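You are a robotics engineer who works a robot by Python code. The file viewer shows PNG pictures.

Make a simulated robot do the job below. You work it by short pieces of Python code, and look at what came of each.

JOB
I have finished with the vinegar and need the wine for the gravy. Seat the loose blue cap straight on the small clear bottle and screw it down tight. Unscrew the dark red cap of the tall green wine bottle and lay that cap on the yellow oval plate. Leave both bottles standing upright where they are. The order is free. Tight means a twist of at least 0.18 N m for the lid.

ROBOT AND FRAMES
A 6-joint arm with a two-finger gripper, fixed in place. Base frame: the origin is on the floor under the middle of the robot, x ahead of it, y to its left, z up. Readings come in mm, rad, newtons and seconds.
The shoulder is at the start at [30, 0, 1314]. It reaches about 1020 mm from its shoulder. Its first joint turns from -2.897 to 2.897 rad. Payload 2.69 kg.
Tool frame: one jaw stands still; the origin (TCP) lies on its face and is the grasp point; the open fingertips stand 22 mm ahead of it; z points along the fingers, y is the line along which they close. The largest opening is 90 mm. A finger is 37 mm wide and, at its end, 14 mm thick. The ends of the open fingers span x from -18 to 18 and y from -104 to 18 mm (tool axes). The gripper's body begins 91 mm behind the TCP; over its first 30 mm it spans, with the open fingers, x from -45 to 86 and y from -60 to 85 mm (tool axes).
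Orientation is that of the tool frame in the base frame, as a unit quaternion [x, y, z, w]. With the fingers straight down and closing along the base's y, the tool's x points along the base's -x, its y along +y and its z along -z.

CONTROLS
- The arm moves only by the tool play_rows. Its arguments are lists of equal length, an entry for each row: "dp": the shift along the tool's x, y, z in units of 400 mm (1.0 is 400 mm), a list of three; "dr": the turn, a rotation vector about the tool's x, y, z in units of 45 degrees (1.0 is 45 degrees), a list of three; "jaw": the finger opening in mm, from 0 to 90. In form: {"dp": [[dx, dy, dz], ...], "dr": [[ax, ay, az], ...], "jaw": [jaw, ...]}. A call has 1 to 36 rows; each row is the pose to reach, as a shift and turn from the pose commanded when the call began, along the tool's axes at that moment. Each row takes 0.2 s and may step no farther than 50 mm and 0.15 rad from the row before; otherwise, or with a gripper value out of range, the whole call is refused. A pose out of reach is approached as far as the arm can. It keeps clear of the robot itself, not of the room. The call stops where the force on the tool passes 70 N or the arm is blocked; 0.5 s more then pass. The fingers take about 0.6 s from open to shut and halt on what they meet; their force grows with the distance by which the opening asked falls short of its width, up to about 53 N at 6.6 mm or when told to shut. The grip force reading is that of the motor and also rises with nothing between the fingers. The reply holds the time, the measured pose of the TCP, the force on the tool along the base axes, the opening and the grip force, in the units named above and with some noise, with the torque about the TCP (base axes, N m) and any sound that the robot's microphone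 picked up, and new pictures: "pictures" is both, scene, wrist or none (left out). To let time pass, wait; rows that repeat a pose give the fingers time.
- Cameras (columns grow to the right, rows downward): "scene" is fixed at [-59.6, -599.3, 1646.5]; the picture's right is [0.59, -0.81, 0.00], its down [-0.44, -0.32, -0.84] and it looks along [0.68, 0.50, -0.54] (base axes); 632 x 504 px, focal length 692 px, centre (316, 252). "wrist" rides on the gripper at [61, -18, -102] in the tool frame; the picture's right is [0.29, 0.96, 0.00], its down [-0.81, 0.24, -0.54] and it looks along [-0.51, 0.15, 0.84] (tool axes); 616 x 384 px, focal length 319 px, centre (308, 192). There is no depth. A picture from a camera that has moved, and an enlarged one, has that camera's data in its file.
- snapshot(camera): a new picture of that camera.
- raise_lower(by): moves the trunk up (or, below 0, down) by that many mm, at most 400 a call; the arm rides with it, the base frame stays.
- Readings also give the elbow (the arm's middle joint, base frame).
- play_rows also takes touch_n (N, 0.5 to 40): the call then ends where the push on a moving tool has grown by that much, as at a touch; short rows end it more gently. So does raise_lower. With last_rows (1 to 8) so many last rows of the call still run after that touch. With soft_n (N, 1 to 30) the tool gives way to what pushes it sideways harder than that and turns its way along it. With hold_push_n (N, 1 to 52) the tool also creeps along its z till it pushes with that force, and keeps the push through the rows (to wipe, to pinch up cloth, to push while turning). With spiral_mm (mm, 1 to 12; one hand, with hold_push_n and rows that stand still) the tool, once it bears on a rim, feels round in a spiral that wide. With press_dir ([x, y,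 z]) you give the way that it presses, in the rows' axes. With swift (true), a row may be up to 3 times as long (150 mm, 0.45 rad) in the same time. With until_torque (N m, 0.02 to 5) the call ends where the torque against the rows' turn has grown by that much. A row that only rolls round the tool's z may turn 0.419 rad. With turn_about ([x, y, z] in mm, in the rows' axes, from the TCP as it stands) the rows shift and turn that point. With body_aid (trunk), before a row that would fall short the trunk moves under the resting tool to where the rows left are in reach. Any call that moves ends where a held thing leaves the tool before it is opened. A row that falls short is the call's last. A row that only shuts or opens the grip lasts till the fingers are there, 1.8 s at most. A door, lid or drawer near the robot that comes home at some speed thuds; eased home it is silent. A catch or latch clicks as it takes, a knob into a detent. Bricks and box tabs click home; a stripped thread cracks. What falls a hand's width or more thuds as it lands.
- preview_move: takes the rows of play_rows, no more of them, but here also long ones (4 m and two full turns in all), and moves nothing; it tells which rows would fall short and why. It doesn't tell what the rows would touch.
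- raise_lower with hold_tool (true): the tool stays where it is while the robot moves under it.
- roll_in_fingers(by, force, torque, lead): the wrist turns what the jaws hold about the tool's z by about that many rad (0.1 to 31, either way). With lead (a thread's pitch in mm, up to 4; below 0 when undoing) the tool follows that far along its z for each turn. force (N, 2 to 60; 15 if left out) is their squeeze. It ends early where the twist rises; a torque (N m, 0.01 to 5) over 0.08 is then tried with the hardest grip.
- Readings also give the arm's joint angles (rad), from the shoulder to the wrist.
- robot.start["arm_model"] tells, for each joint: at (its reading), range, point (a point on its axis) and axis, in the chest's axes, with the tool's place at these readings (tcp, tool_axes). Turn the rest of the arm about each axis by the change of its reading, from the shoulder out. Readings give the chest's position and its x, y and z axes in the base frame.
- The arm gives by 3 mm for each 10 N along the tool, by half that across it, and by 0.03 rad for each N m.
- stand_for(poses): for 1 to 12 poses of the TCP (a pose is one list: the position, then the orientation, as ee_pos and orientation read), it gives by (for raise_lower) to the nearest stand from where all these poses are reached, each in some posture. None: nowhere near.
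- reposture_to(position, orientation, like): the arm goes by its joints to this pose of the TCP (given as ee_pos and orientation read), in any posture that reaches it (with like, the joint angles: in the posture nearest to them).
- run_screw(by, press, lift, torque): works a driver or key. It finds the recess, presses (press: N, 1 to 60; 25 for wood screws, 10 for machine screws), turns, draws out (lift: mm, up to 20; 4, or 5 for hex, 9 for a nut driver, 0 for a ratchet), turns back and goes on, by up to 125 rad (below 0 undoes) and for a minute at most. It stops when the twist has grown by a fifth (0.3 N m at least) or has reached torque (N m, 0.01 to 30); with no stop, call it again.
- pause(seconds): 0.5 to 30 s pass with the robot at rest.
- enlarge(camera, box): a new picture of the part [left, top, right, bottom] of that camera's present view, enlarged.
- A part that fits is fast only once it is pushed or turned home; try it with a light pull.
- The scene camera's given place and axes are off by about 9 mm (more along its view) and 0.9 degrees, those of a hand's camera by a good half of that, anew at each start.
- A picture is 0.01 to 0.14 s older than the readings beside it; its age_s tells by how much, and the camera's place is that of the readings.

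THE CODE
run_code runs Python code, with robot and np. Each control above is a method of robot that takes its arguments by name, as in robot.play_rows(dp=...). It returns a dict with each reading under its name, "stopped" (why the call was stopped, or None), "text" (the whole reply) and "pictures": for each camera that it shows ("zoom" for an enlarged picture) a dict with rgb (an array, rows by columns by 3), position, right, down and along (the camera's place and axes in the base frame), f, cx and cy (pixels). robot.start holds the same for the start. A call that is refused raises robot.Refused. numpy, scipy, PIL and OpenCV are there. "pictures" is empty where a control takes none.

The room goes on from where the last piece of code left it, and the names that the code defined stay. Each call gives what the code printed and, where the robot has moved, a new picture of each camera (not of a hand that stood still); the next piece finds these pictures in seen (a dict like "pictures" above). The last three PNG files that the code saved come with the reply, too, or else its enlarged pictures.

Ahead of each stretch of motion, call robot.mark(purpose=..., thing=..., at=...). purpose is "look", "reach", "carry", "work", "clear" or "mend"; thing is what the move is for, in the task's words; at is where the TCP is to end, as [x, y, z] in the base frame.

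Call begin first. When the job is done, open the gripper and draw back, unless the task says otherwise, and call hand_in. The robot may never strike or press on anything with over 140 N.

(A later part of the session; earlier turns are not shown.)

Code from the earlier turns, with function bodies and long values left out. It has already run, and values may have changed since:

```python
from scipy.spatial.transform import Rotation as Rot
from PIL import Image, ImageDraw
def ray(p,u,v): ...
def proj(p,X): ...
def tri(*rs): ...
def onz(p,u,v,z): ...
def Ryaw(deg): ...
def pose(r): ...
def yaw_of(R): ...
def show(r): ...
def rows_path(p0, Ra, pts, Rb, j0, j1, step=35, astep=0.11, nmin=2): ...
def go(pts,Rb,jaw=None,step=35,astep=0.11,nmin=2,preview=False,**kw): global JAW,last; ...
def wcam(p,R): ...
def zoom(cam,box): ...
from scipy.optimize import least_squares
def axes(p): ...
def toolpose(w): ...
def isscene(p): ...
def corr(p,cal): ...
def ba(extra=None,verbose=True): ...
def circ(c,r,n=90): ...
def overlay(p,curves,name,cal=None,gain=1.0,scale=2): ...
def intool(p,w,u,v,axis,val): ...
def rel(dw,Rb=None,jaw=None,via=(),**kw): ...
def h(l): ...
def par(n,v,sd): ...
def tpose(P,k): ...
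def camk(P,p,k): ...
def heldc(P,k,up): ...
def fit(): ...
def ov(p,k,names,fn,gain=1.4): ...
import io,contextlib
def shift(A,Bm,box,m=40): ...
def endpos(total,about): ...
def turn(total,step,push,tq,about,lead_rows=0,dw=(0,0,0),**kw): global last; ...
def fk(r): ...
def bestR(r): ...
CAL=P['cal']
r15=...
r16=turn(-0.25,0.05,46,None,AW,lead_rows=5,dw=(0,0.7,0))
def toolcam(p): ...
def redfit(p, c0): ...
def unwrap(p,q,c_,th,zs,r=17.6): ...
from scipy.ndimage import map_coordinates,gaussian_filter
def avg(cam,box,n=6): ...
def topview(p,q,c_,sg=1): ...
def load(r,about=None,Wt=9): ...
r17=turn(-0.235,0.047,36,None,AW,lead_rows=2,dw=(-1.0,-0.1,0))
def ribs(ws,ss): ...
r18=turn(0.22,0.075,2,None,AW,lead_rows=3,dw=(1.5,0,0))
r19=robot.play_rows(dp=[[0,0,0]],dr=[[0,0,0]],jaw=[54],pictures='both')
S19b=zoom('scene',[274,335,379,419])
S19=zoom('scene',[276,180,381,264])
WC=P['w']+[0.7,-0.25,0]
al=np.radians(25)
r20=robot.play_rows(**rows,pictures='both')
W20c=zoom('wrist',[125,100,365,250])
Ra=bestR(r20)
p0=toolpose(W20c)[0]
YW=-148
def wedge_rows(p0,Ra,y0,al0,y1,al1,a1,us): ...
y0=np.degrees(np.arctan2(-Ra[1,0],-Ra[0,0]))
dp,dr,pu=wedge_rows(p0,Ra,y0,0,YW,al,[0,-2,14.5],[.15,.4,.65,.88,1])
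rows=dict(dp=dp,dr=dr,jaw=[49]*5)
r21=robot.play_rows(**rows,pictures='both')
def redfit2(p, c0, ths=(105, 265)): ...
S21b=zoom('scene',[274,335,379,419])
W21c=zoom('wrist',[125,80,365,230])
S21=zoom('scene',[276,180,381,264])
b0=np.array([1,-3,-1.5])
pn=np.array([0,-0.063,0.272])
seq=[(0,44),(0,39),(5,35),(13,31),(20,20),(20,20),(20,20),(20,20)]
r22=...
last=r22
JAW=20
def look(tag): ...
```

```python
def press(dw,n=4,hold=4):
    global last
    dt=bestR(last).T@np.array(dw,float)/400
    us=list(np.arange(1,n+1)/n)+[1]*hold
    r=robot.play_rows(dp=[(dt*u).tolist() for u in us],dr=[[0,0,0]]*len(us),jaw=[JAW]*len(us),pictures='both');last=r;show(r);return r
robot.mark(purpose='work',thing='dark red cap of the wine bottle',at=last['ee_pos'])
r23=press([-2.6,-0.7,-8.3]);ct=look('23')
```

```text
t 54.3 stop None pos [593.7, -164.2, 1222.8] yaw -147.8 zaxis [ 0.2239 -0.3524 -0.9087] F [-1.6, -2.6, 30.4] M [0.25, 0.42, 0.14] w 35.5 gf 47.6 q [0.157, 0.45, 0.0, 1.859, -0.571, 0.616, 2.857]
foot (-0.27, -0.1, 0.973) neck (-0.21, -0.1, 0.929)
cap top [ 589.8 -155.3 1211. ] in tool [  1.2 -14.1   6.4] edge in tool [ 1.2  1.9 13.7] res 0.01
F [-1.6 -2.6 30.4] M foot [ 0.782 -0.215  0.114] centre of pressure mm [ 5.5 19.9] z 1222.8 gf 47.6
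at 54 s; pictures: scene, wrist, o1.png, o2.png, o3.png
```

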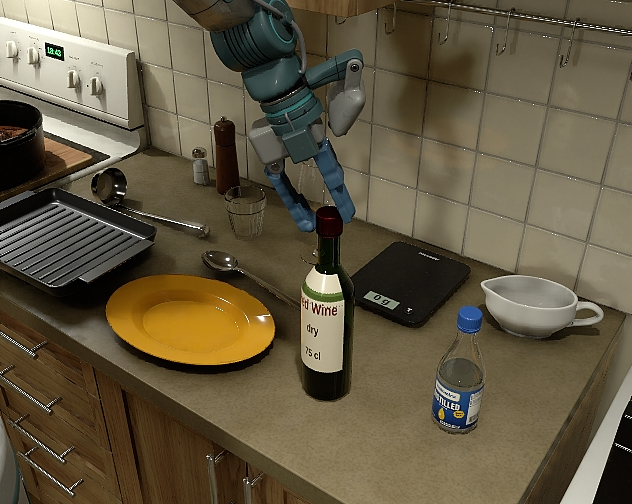

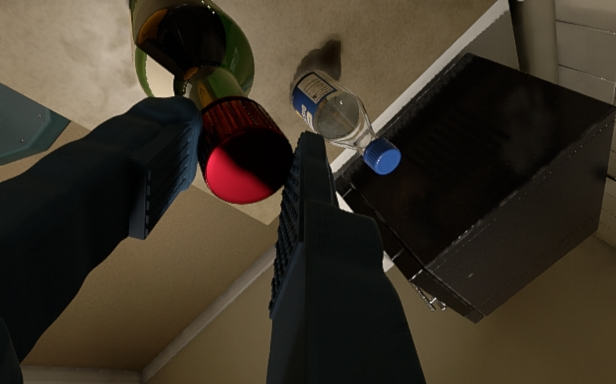

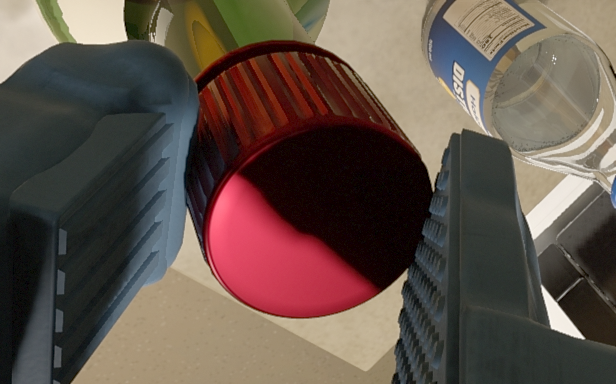

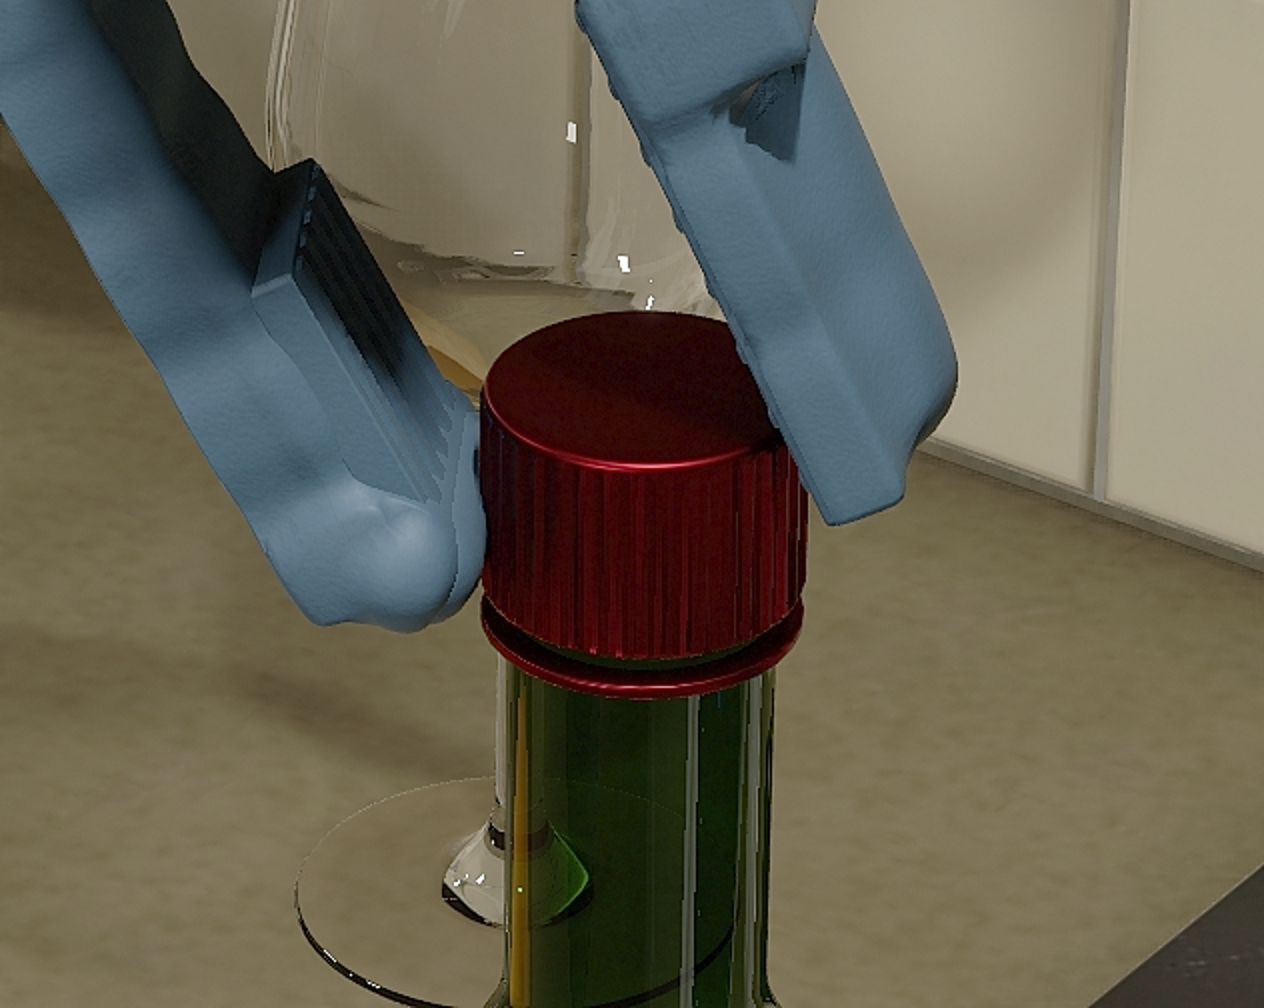

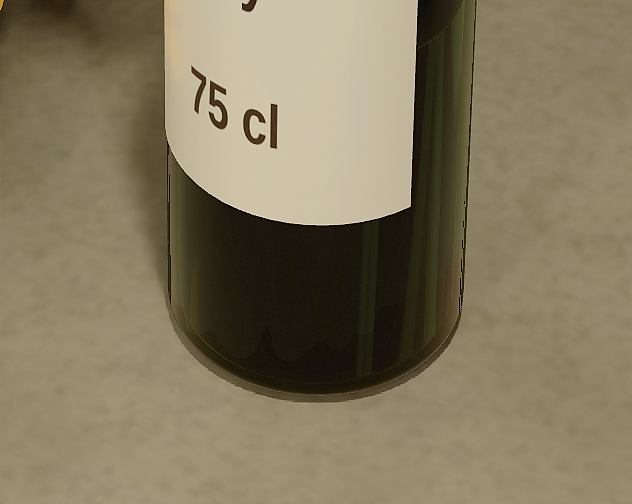

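```python
r24=press([-1.15,-1.8,-10.7]);ct=look('24')
```

```text
t 56.0 stop None pos [592.5, -164.6, 1223.8] yaw -148.0 zaxis [ 0.2368 -0.3483 -0.907 ] F [3.4, -1.1, 51.5] M [0.45, 0.4, 0.11] w 35.5 gf 47.4 q [0.162, 0.447, 0.0, 1.866, -0.569, 0.599, 2.857]
foot (-1.15, 0.3, 0.986) neck (-1.79, 1.12, 0.908)
cap top [ 588.1 -155.5 1211. ] in tool [  1.5 -14.    6. ] edge in tool [ 1.5  2.  13.3] res 0.01
F [ 3.4 -1.1 51.5] M foot [0.306 1.258 0.138] centre of pressure mm [-20.8   5.1] z 1223.8 gf 47.4
at 56 s; pictures: scene, wrist, o1.png, o2.png, o3.png
```

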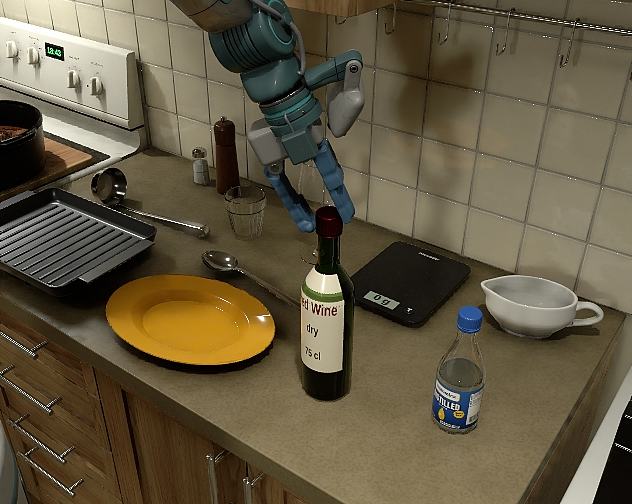

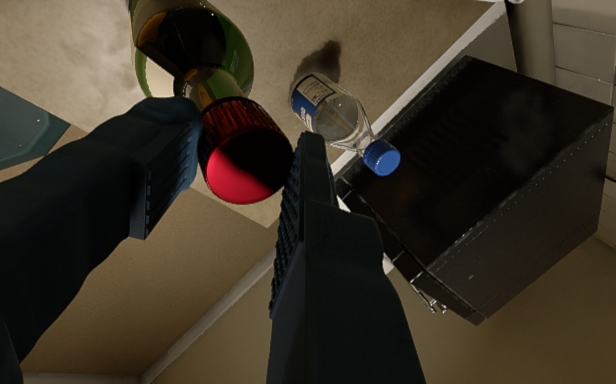

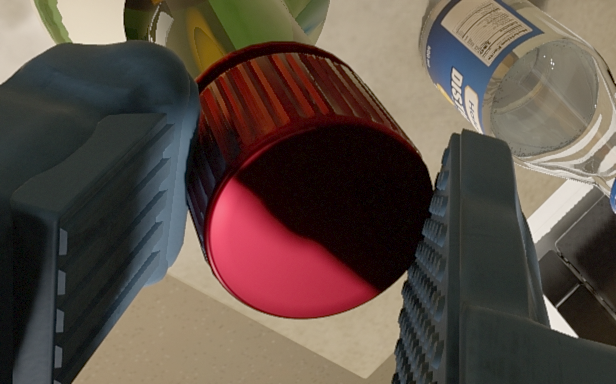

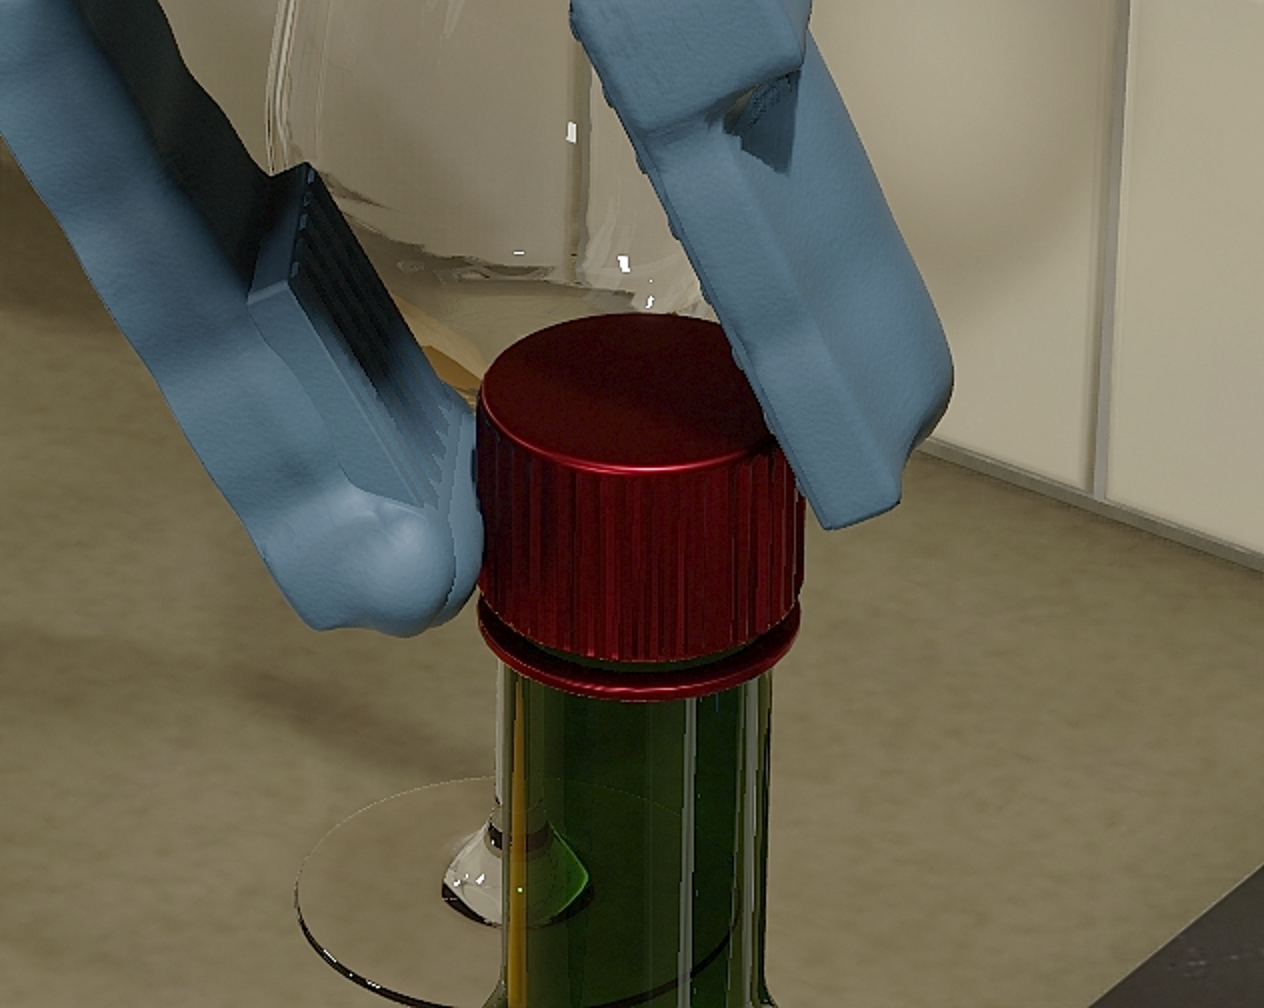

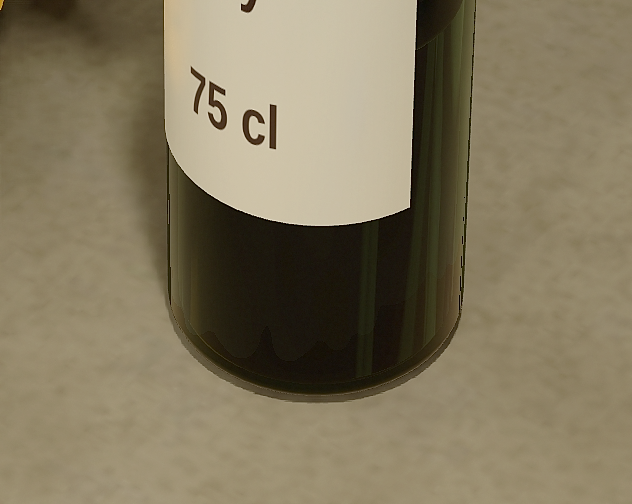

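```python
def vturn(total,n,dw,lead,c_,hold=0,prev=False):
    global last
    R=bestR(last);up=R.T@np.array([0,0,1.]);dt=R.T@np.array(dw,float);dp=[];dr=[]
    for i in list(range(1,lead+n+1))+[lead+n]*hold:
        a_=total*max(0,i-lead)/n;M=Rot.from_rotvec(up*a_).as_matrix()
        dp.append(((dt*min(1,i/max(lead,1))+c_-M@c_)/400).tolist());dr.append((up*a_/(np.pi/4)).tolist())
    rows=dict(dp=dp,dr=dr,jaw=[JAW]*len(dp))
    t=robot.preview_move(**rows)['text'];print(t)
    if prev or 'every row' not in t: return
    r=robot.play_rows(**rows,pictures='both');last=r;show(r);print(r['text'].split('\n')[8:]);return r
robot.mark(purpose='work',thing='dark red cap of the wine bottle',at=[595,-163,1223])
r25=vturn(0.235,8,[1.0,-0.8,-5.3],3,np.array([1.4,-14.1,6.0]));ct=look('25')
```

```text
every row is in reach
t 58.5 stop None pos [594.0, -165.5, 1222.4] yaw -136.5 zaxis [ 0.3169 -0.2847 -0.9047] F [-0.8, -2.8, 60.2] M [0.75, 0.08, -0.54] w 35.3 gf 46.7 q [0.195, 0.428, 0.0, 1.906, -0.492, 0.48, 2.581]
['elbow: [230.6, -38.4, 1667.4]', "joints allow a turn about the tool's z of: [0.349, -5.585]", 'trunk travel left (down, up): [-383.0, 157.0]', 'chest position: [-2.8, 0.8, 1312.7]', 'chest axes: [[1.0, 0.0, 0.0022], [0.0, 1.0, -0.0004], [-0.0022, 0.0004, 1.0]]']
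foot (0.27, -0.12, 0.978) neck (-0.05, -0.08, 0.959)
cap top [ 590.2 -155.  1210.7] in tool [  2.7 -13.8   5.9] edge in tool [ 2.7  2.2 13.3] res 0.01
F [-0.8 -2.8 60.2] M foot [ 1.067 -0.458 -0.561] centre of pressure mm [ 6.6 15.4] z 1222.4 gf 46.7
at 58 s; pictures: scene, wrist, o1.png, o2.png, o3.png
```

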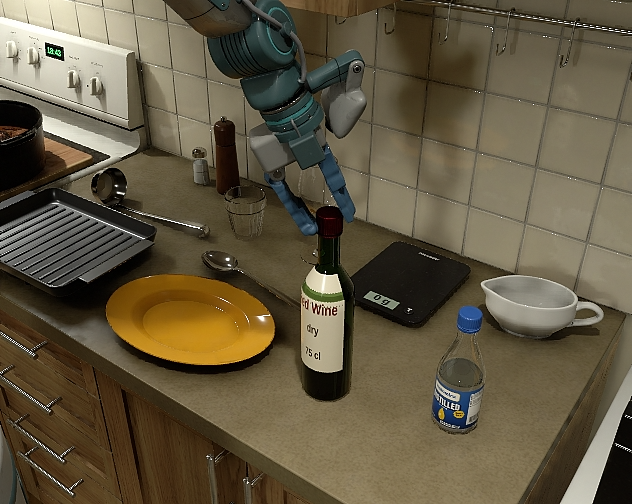

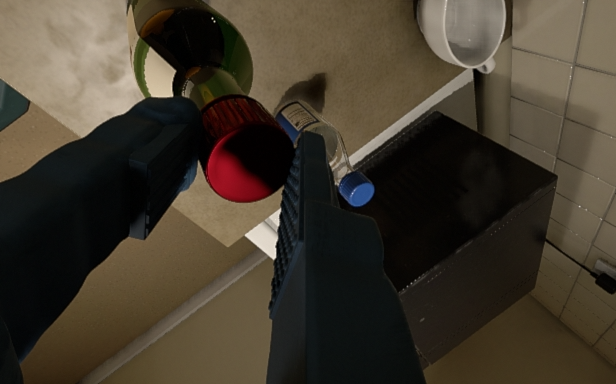

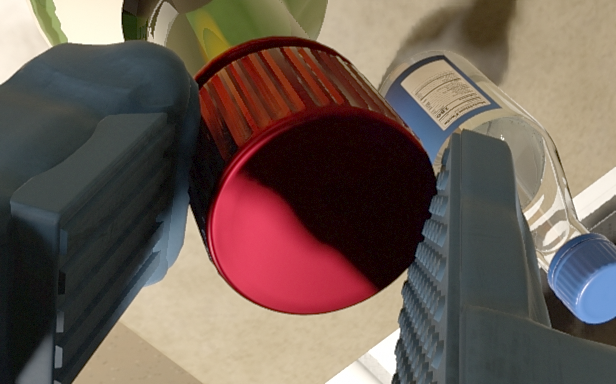

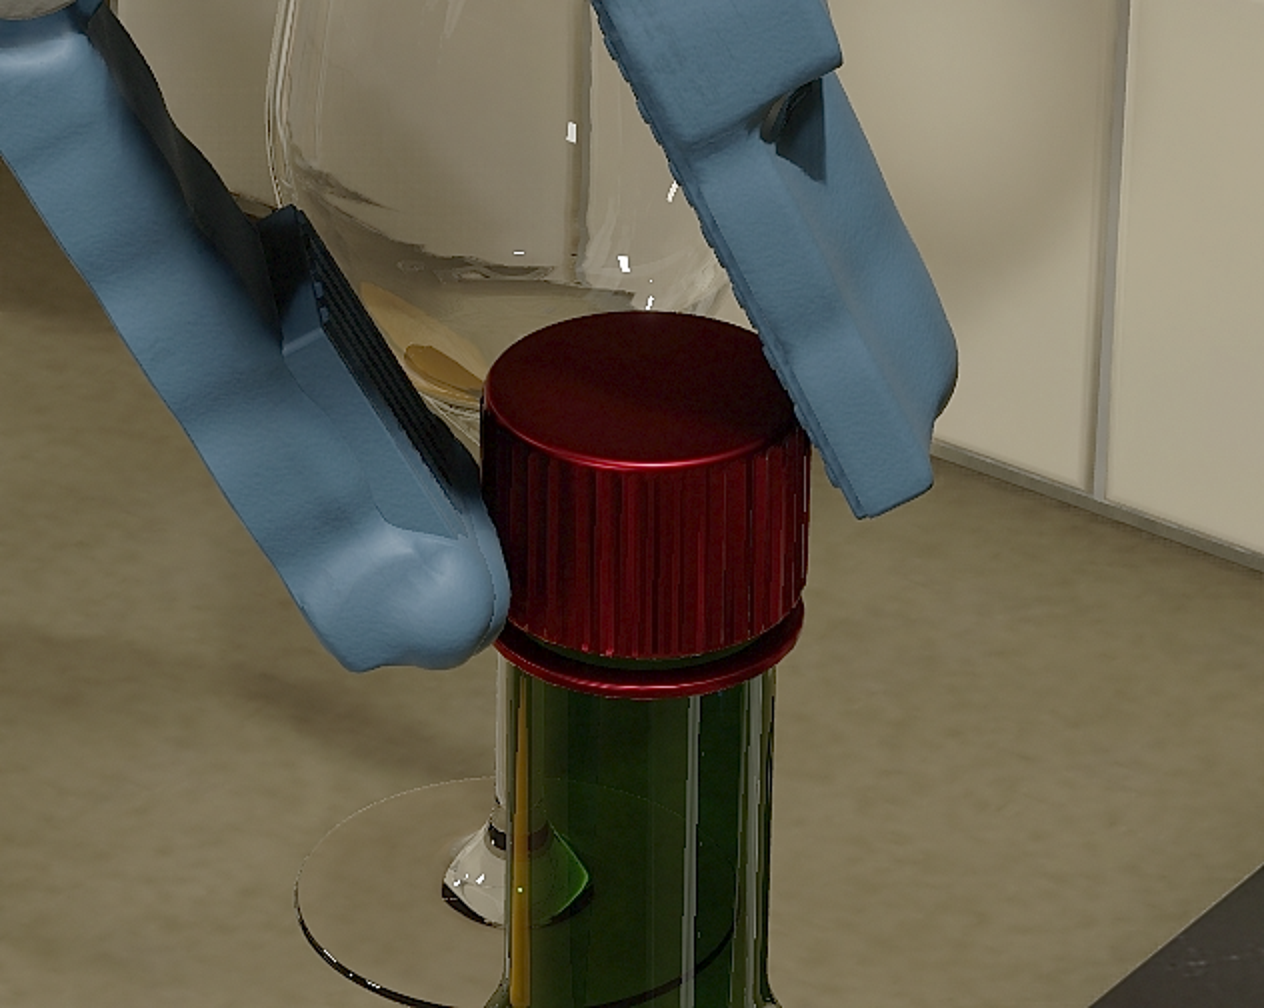

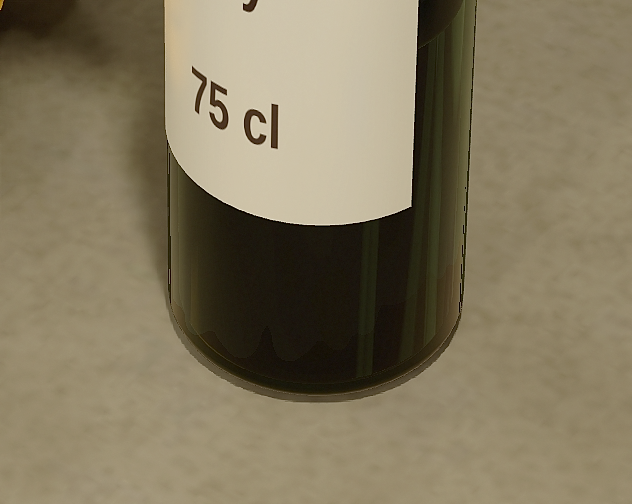

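```python
def ribs2(Ls):
    ims=[]
    for b_,w_,s_ in Ls:
        with contextlib.redirect_stdout(io.StringIO()): c_,a_=redfit2(w_,WC-[0,0,.7],(130,240))
        tp,tR=toolpose(w_);ya=np.degrees(np.arctan2(tR[1,0],tR[0,0]));print(round(ya-180,1))
        ims.append(unwrap(w_,corr(w_,CAL),tp+tR@c_,ya-np.arange(-100,40,.125),-np.arange(0,28,.2)))
    for b_,w_,s_ in Ls:
        sh=shift(S19,s_,(245,350,400,440))[0]/4.5
        ims.append(unwrap(s_,corr(s_,CAL),WC+sh*np.array([.59,-.81,0]),np.arange(140,280,.125),-np.arange(0,32,.2)))
    Image.fromarray((255*(np.vstack(ims)/255)**.45).astype('uint8')).save('o4.png')
ribs2([L23,L24,L25])
```

```text
-147.8
-147.6
-135.6
at 58 s; pictures: o4.png
```

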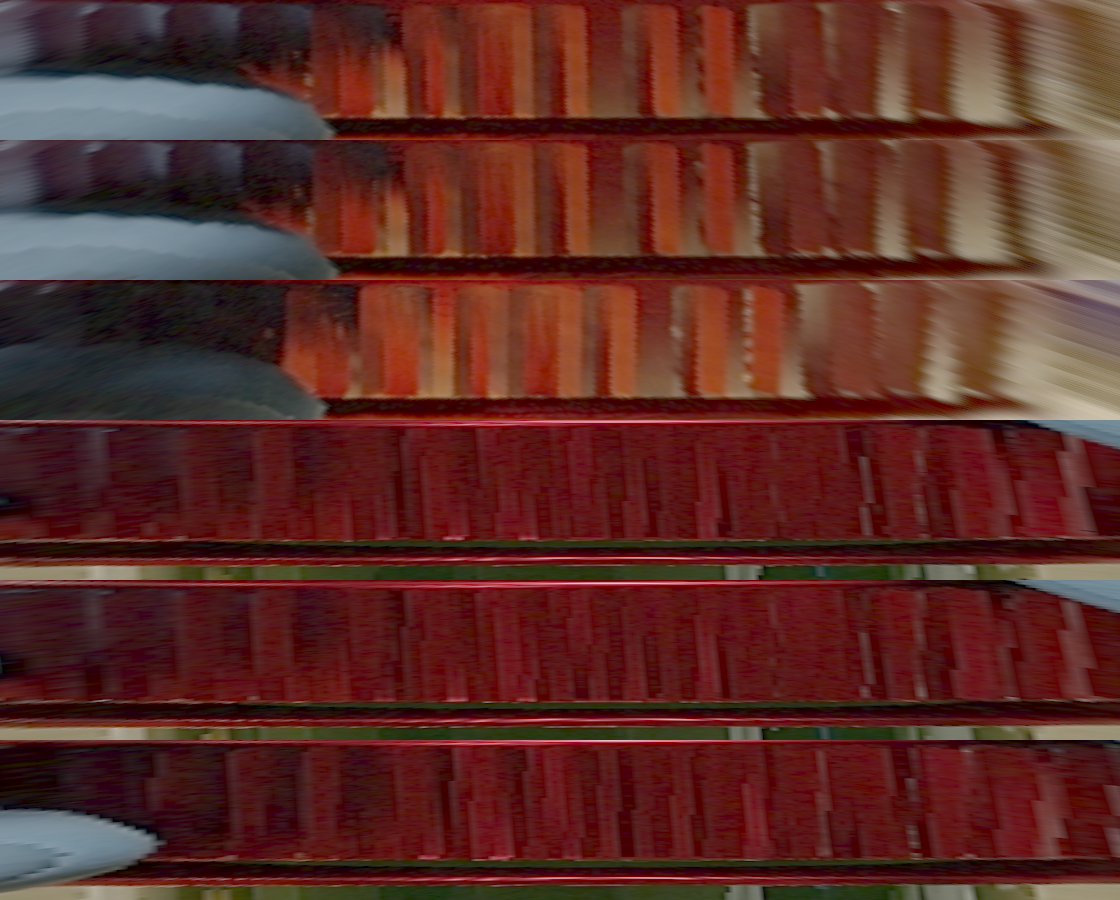

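```python
robot.mark(purpose='work',thing='dark red cap of the wine bottle',at=[597,-162,1223])
r26=vturn(0.35,8,[-0.2,-0.7,-0.5],1,np.array([2.7,-13.9,6.0]));ct=look('26');ribs2([L25,L26])
```

```text
every row is in reach
t 60.8 stop None pos [597.5, -162.4, 1222.6] yaw -115.5 zaxis [ 0.3873 -0.1543 -0.909 ] F [0.3, 1.5, 59.7] M [0.7, 0.42, -0.16] w 35.3 gf 47.0 q [0.258, 0.41, 0.0, 1.93, -0.138, 0.377, 1.868]
['elbow: [220.6, -50.2, 1670.3]', "joints allow a turn about the tool's z of: [1.047, -4.887]", 'trunk travel left (down, up): [-383.0, 157.0]', 'chest position: [-2.6, 1.2, 1312.7]', 'chest axes: [[1.0, 0.0, 0.0021], [0.0, 1.0, -0.0007], [-0.0021, 0.0007, 1.0]]']
foot (1.27, 0.15, 0.967) neck (0.36, 0.17, 0.914)
cap top [ 589.6 -154.6 1211.7] in tool [  2.6 -13.8   6. ] edge in tool [ 2.6  2.2 13.3] res 0.01
F [ 0.3  1.5 59.7] M foot [-0.178  0.039 -0.146] centre of pressure mm [-0.6 -2.6] z 1222.6 gf 47.0
-135.6
-114.9
at 61 s; pictures: scene, wrist, o2.png, o3.png, o4.png
```

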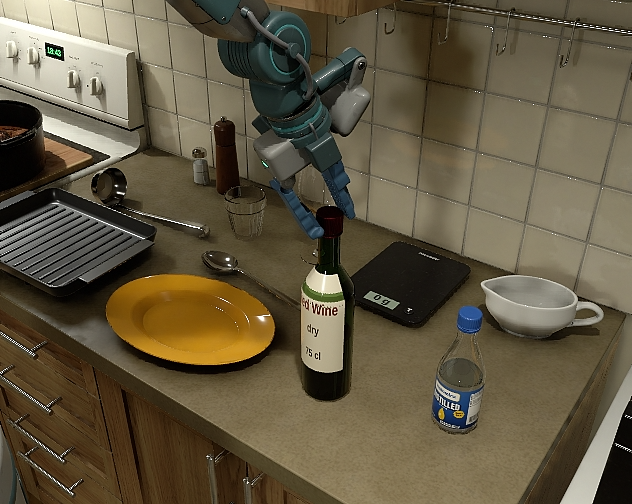

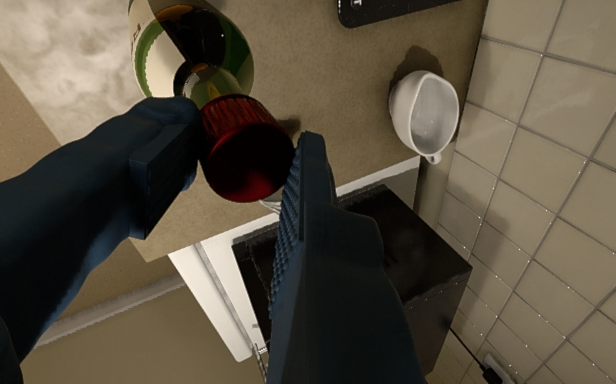

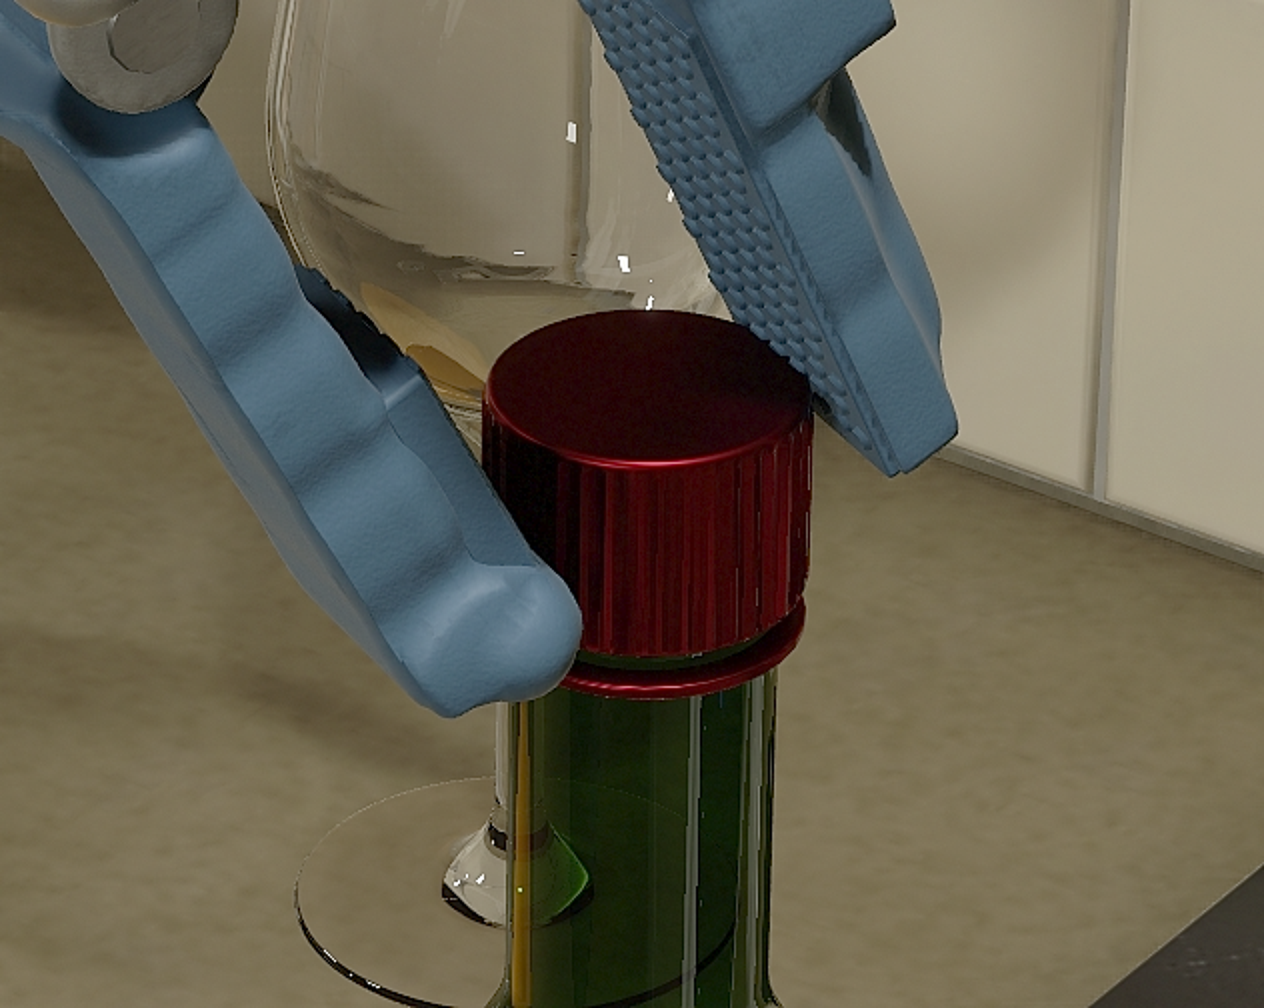

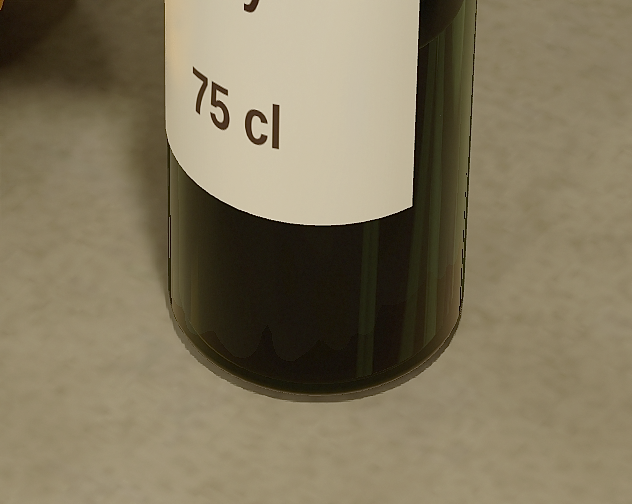

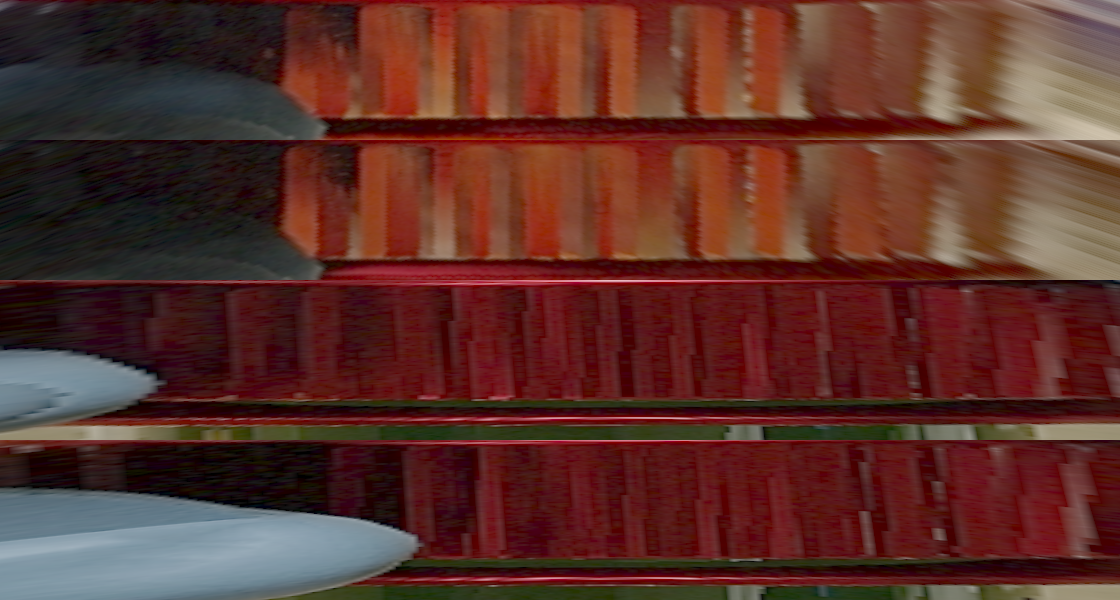

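```python
robot.mark(purpose='clear',thing='dark red cap of the wine bottle',at=last['ee_pos'])
dt=bestR(last).T@np.array([0.9,4.5,28.6])/400
seq=[(.15,20),(.4,20),(.65,20),(.85,31),(1,34),(1,52)]
r27=robot.play_rows(dp=[(dt*u).tolist() for u,j in seq],dr=[[0,0,0]]*len(seq),jaw=[j for u,j in seq],pictures='both');last=r27;JAW=52;show(r27)
ct=look('27')
```

```text
t 62.4 stop None pos [597.9, -161.0, 1222.5] yaw -114.8 zaxis [ 0.3706 -0.1693 -0.9132] F [0.4, -0.7, 1.0] M [-0.01, 0.0, 0.02] w 52.1 gf 0.0 q [0.248, 0.396, 0.0, 1.943, -0.185, 0.391, 1.913]
foot (-1.84, 1.14, 0.969) neck (-9.24, -14.55, 0.863)
cap top [ 587.3 -153.2 1211.7] in tool [  2.5 -15.5   3. ] edge in tool [ 2.5  0.6 10.2] res 0.01
F [ 0.4 -0.7  1. ] M foot [0.201 0.114 0.016] centre of pressure mm [-11.4  20.1] z 1222.5 gf 0.0
at 62 s; pictures: scene, wrist, o1.png, o2.png, o3.png
```

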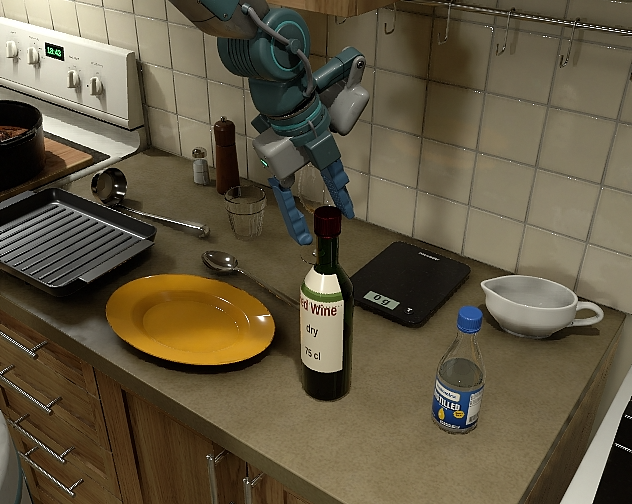

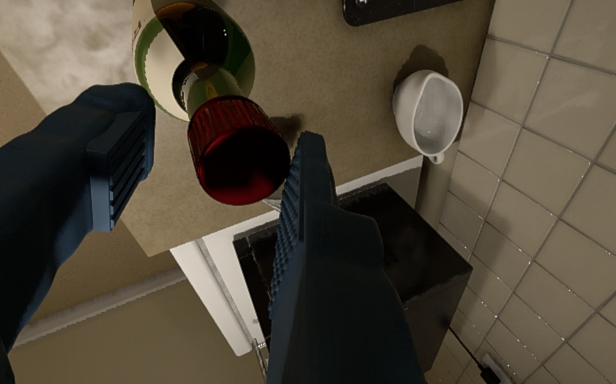

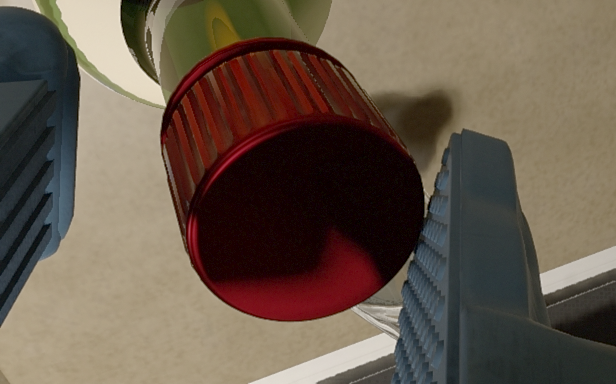

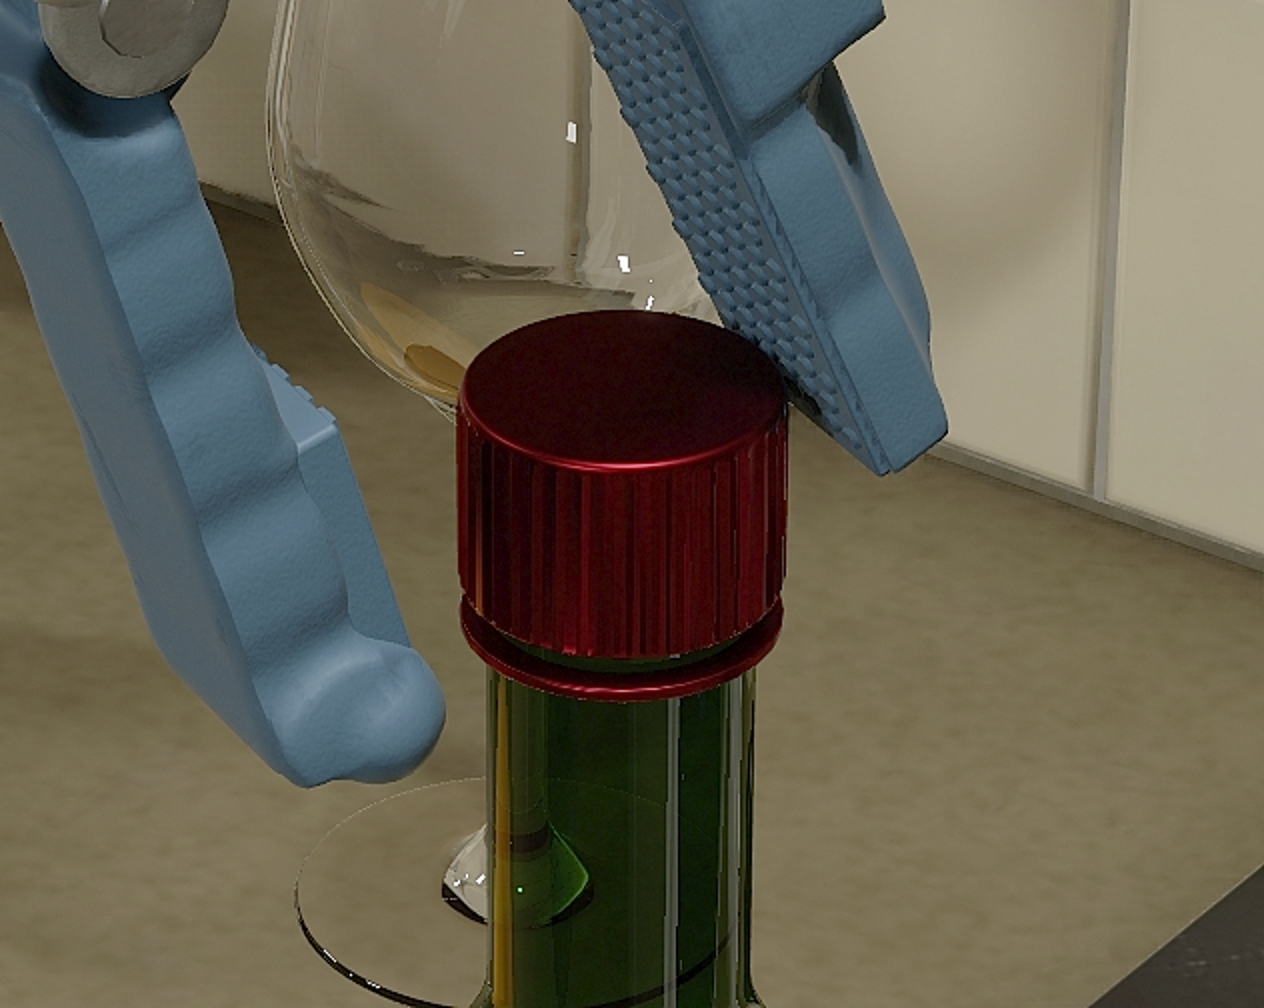

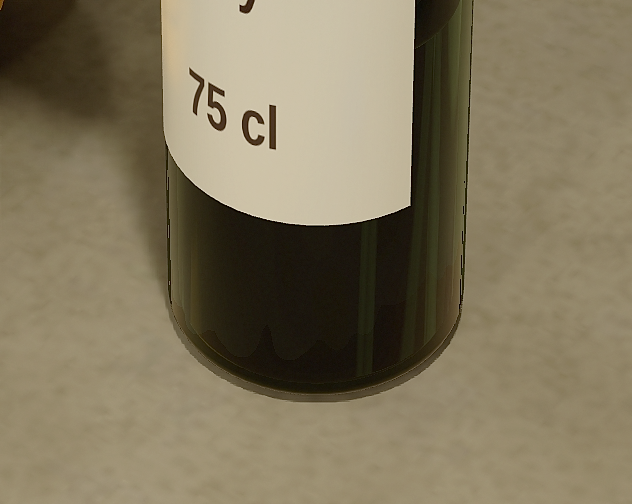

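```python
Ra=bestR(r27);p0=(toolpose(L27[1])[0]+pose(r27)[0])/2
WC2=WC+[0,0.3,0.3]
y0=np.degrees(np.arctan2(-Ra[1,0],-Ra[0,0]));al0=np.arccos(-Ra[2,2]);y1=-179.5
Rn0=Ryaw(y0)@Rot.from_rotvec([-al0,0,0]).as_matrix();rres=Rot.from_matrix(Rn0.T@Ra).as_rotvec()
a0=Ra.T@(WC2+Ryaw(y0)[:,1]*17.6-p0);print(y0,np.degrees(al0),rres,a0)
us=[0.005,.03,.1,.2,.31,.42,.53,.64,.75,.85,.94,1.];gaps=[1,-1.5,-4,-5,-5.5,-5.5,-5.5,-5.5,-5,-4.5,-3.5,-2.5]
dp=[];dr=[]
for u,g in zip(us,gaps):
    yu=y0+(y1-y0)*u;Ru=Ryaw(yu)@Rot.from_rotvec([-al0*(1-u)**1.4,0,0]).as_matrix()@Rot.from_rotvec(rres*(1-u)).as_matrix()
    au=a0*(1-u)**1.4;au[1]=g
    pu=WC2+Ryaw(yu)[:,1]*17.6-Ru@au
    dp.append((Ra.T@(pu-p0)/400).tolist());dr.append((Rot.from_matrix(Ra.T@Ru).as_rotvec()/(np.pi/4)).tolist())
rows=dict(dp=dp,dr=dr,jaw=[52]*10+[48,48])
t=robot.preview_move(**rows)['text'];print(pu,t)
if 'every row' in t:
    robot.mark(purpose='reach',thing='dark red cap of the wine bottle',at=[float(x) for x in pu])
    r28=robot.play_rows(**rows,pictures='both');last=r28;JAW=48;show(r28);ct=look('28');print(bestR(r28)[:,2],fk(r28)[1][:,2])
```

```text
-114.72124933299025 24.043647283449488 [0.00001055 0.00280148 0.00124984] [ 0.76470725  2.55465434 13.30483471]
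[ 589.47241347 -176.19984524 1210.52629464] every row is in reach
t 65.4 stop None pos [590.1, -176.5, 1209.6] yaw -179.4 zaxis [ 0.    -0.002 -1.   ] F [-0.6, -0.1, 0.9] M [0.03, 0.02, 0.0] w 47.9 gf 0.0 q [0.305, 0.572, 0.0, 1.611, -0.003, 0.953, 2.827]
foot (1.78, 0.52, 0.951) neck (0.27, 0.12, 0.923)
cap top [ 589.8 -154.8 1211.1] in tool [ -0.8 -21.   -0.7] edge in tool [-0.8 -3.4 -0.7] res 0.05
F [-0.6 -0.1  0.9] M foot [ 0.041 -0.161 -0.013] centre of pressure mm [16.2  4.1] z 1209.6 gf 0.0
[ 0.00057065 -0.00216854 -0.99999749] [ 0.00286915 -0.00507088 -0.99999496]
at 65 s; pictures: scene, wrist, o1.png, o2.png, o3.png
```

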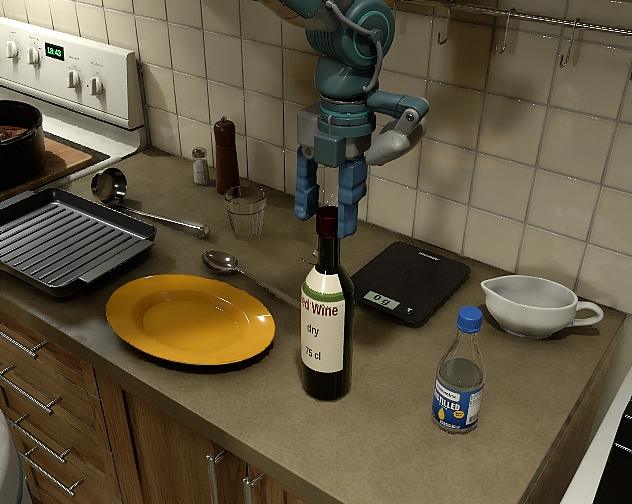

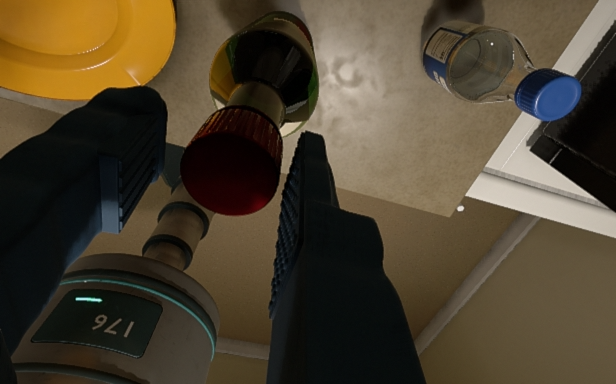

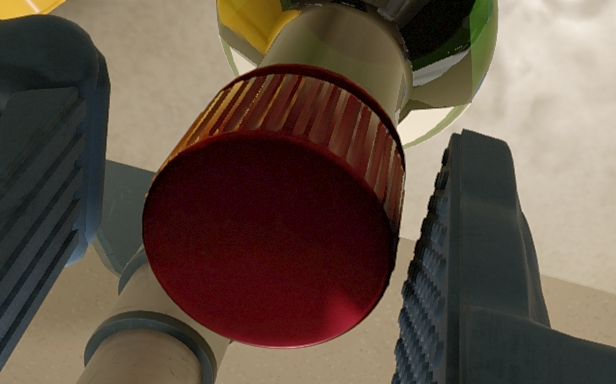

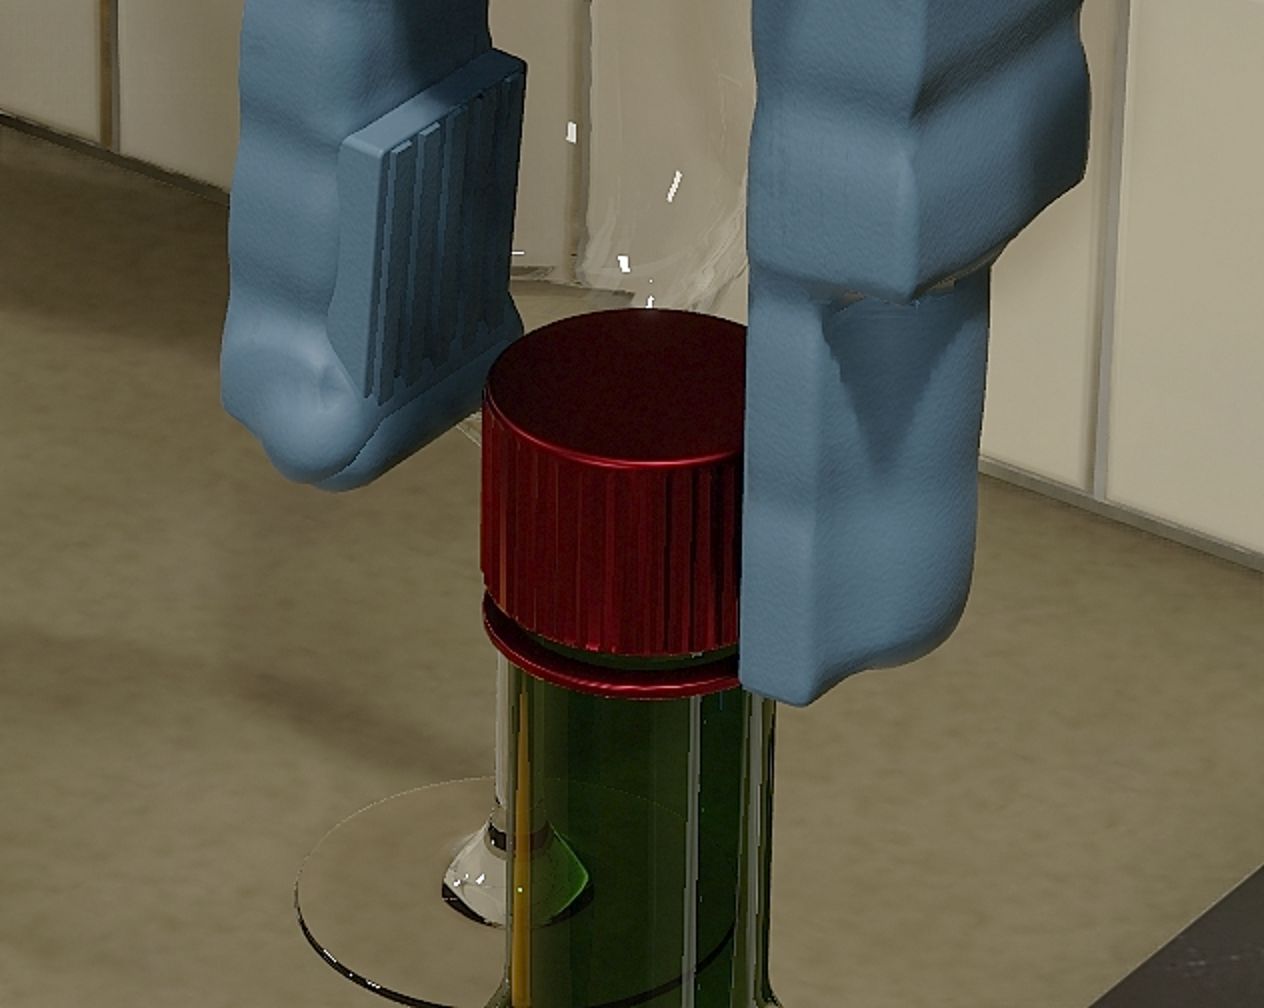

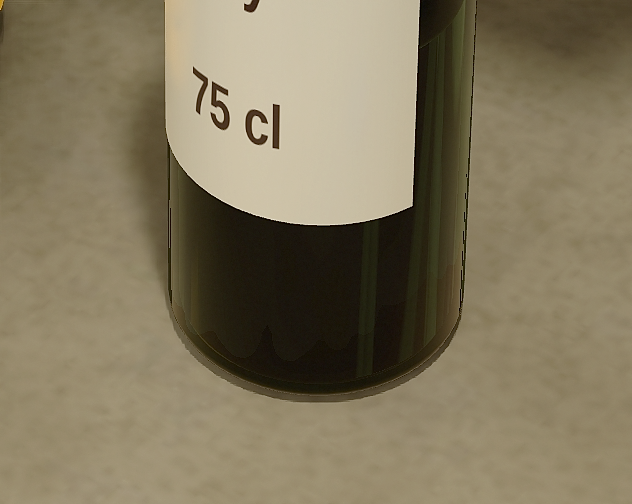

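```python
dp=[-0.6/400,-4.1/400,-1.2/400]
r29=robot.play_rows(dp=[dp]*5,dr=[[0,0,0]]*5,jaw=[43,38,34,24,24],pictures='both');last=r29;JAW=24;show(r29)
ct=look('29');AW=[float(ct[0]),float(np.clip(ct[1],-17.1,-16.6)),10]
robot.mark(purpose='work',thing='dark red cap of the wine bottle',at=endpos(-0.42,AW))
r30=turn(-0.42,0.11,24,None,AW,lead_rows=3,dw=(-0.5,0,0));ct=look('30')
```

```text
t 67.3 stop None pos [589.4, -173.8, 1211.7] yaw -179.4 zaxis [-0.002 -0.002 -1.   ] F [-0.1, 0.6, 0.6] M [-0.13, 0.09, 0.01] w 33.4 gf 46.8 q [0.298, 0.567, 0.0, 1.616, -0.005, 0.955, 2.834]
foot (2.12, 0.27, 0.976) neck (2.15, 3.15, 0.919)
cap top [ 590.5 -157.4 1210.4] in tool [  0.6 -16.6  -0. ] edge in tool [0.6 1.  0.1] res 0.05
F [-0.1  0.6  0.6] M foot [-0.321  0.06   0.008] centre of pressure mm [ -6.3 -33.4] z 1211.7 gf 46.8
t 69.2 stop None pos [596.3, -170.8, 1211.9] yaw -155.3 zaxis [ 0.0031  0.0048 -1.    ] F [-2.5, 1.2, 23.6] M [0.15, 0.17, -0.02] w 33.4 gf 47.1 q [0.297, 0.588, 0.0, 1.581, 0.007, 0.965, 2.41]
['elbow: [273.4, -72.4, 1631.4]', "joints allow a turn about the tool's z of: [0.524, -5.411]"]
axis at [ 589.9 -155.4 1202. ] M at cap [-0.225 -0.006 -0.051]
foot (3.11, -0.45, 0.972) neck (4.01, 1.27, 0.933)
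cap top [ 589.  -157.4 1210.6] in tool [ -0.5 -16.6   1.4] edge in tool [-0.5  1.   1.3] res 0.05
F [-2.5  1.2 23.6] M foot [-0.563 -0.76  -0.048] centre of pressure mm [ 23.3 -17.3] z 1211.9 gf 47.1
at 69 s; pictures: scene, wrist, o1.png, o2.png, o3.png
```

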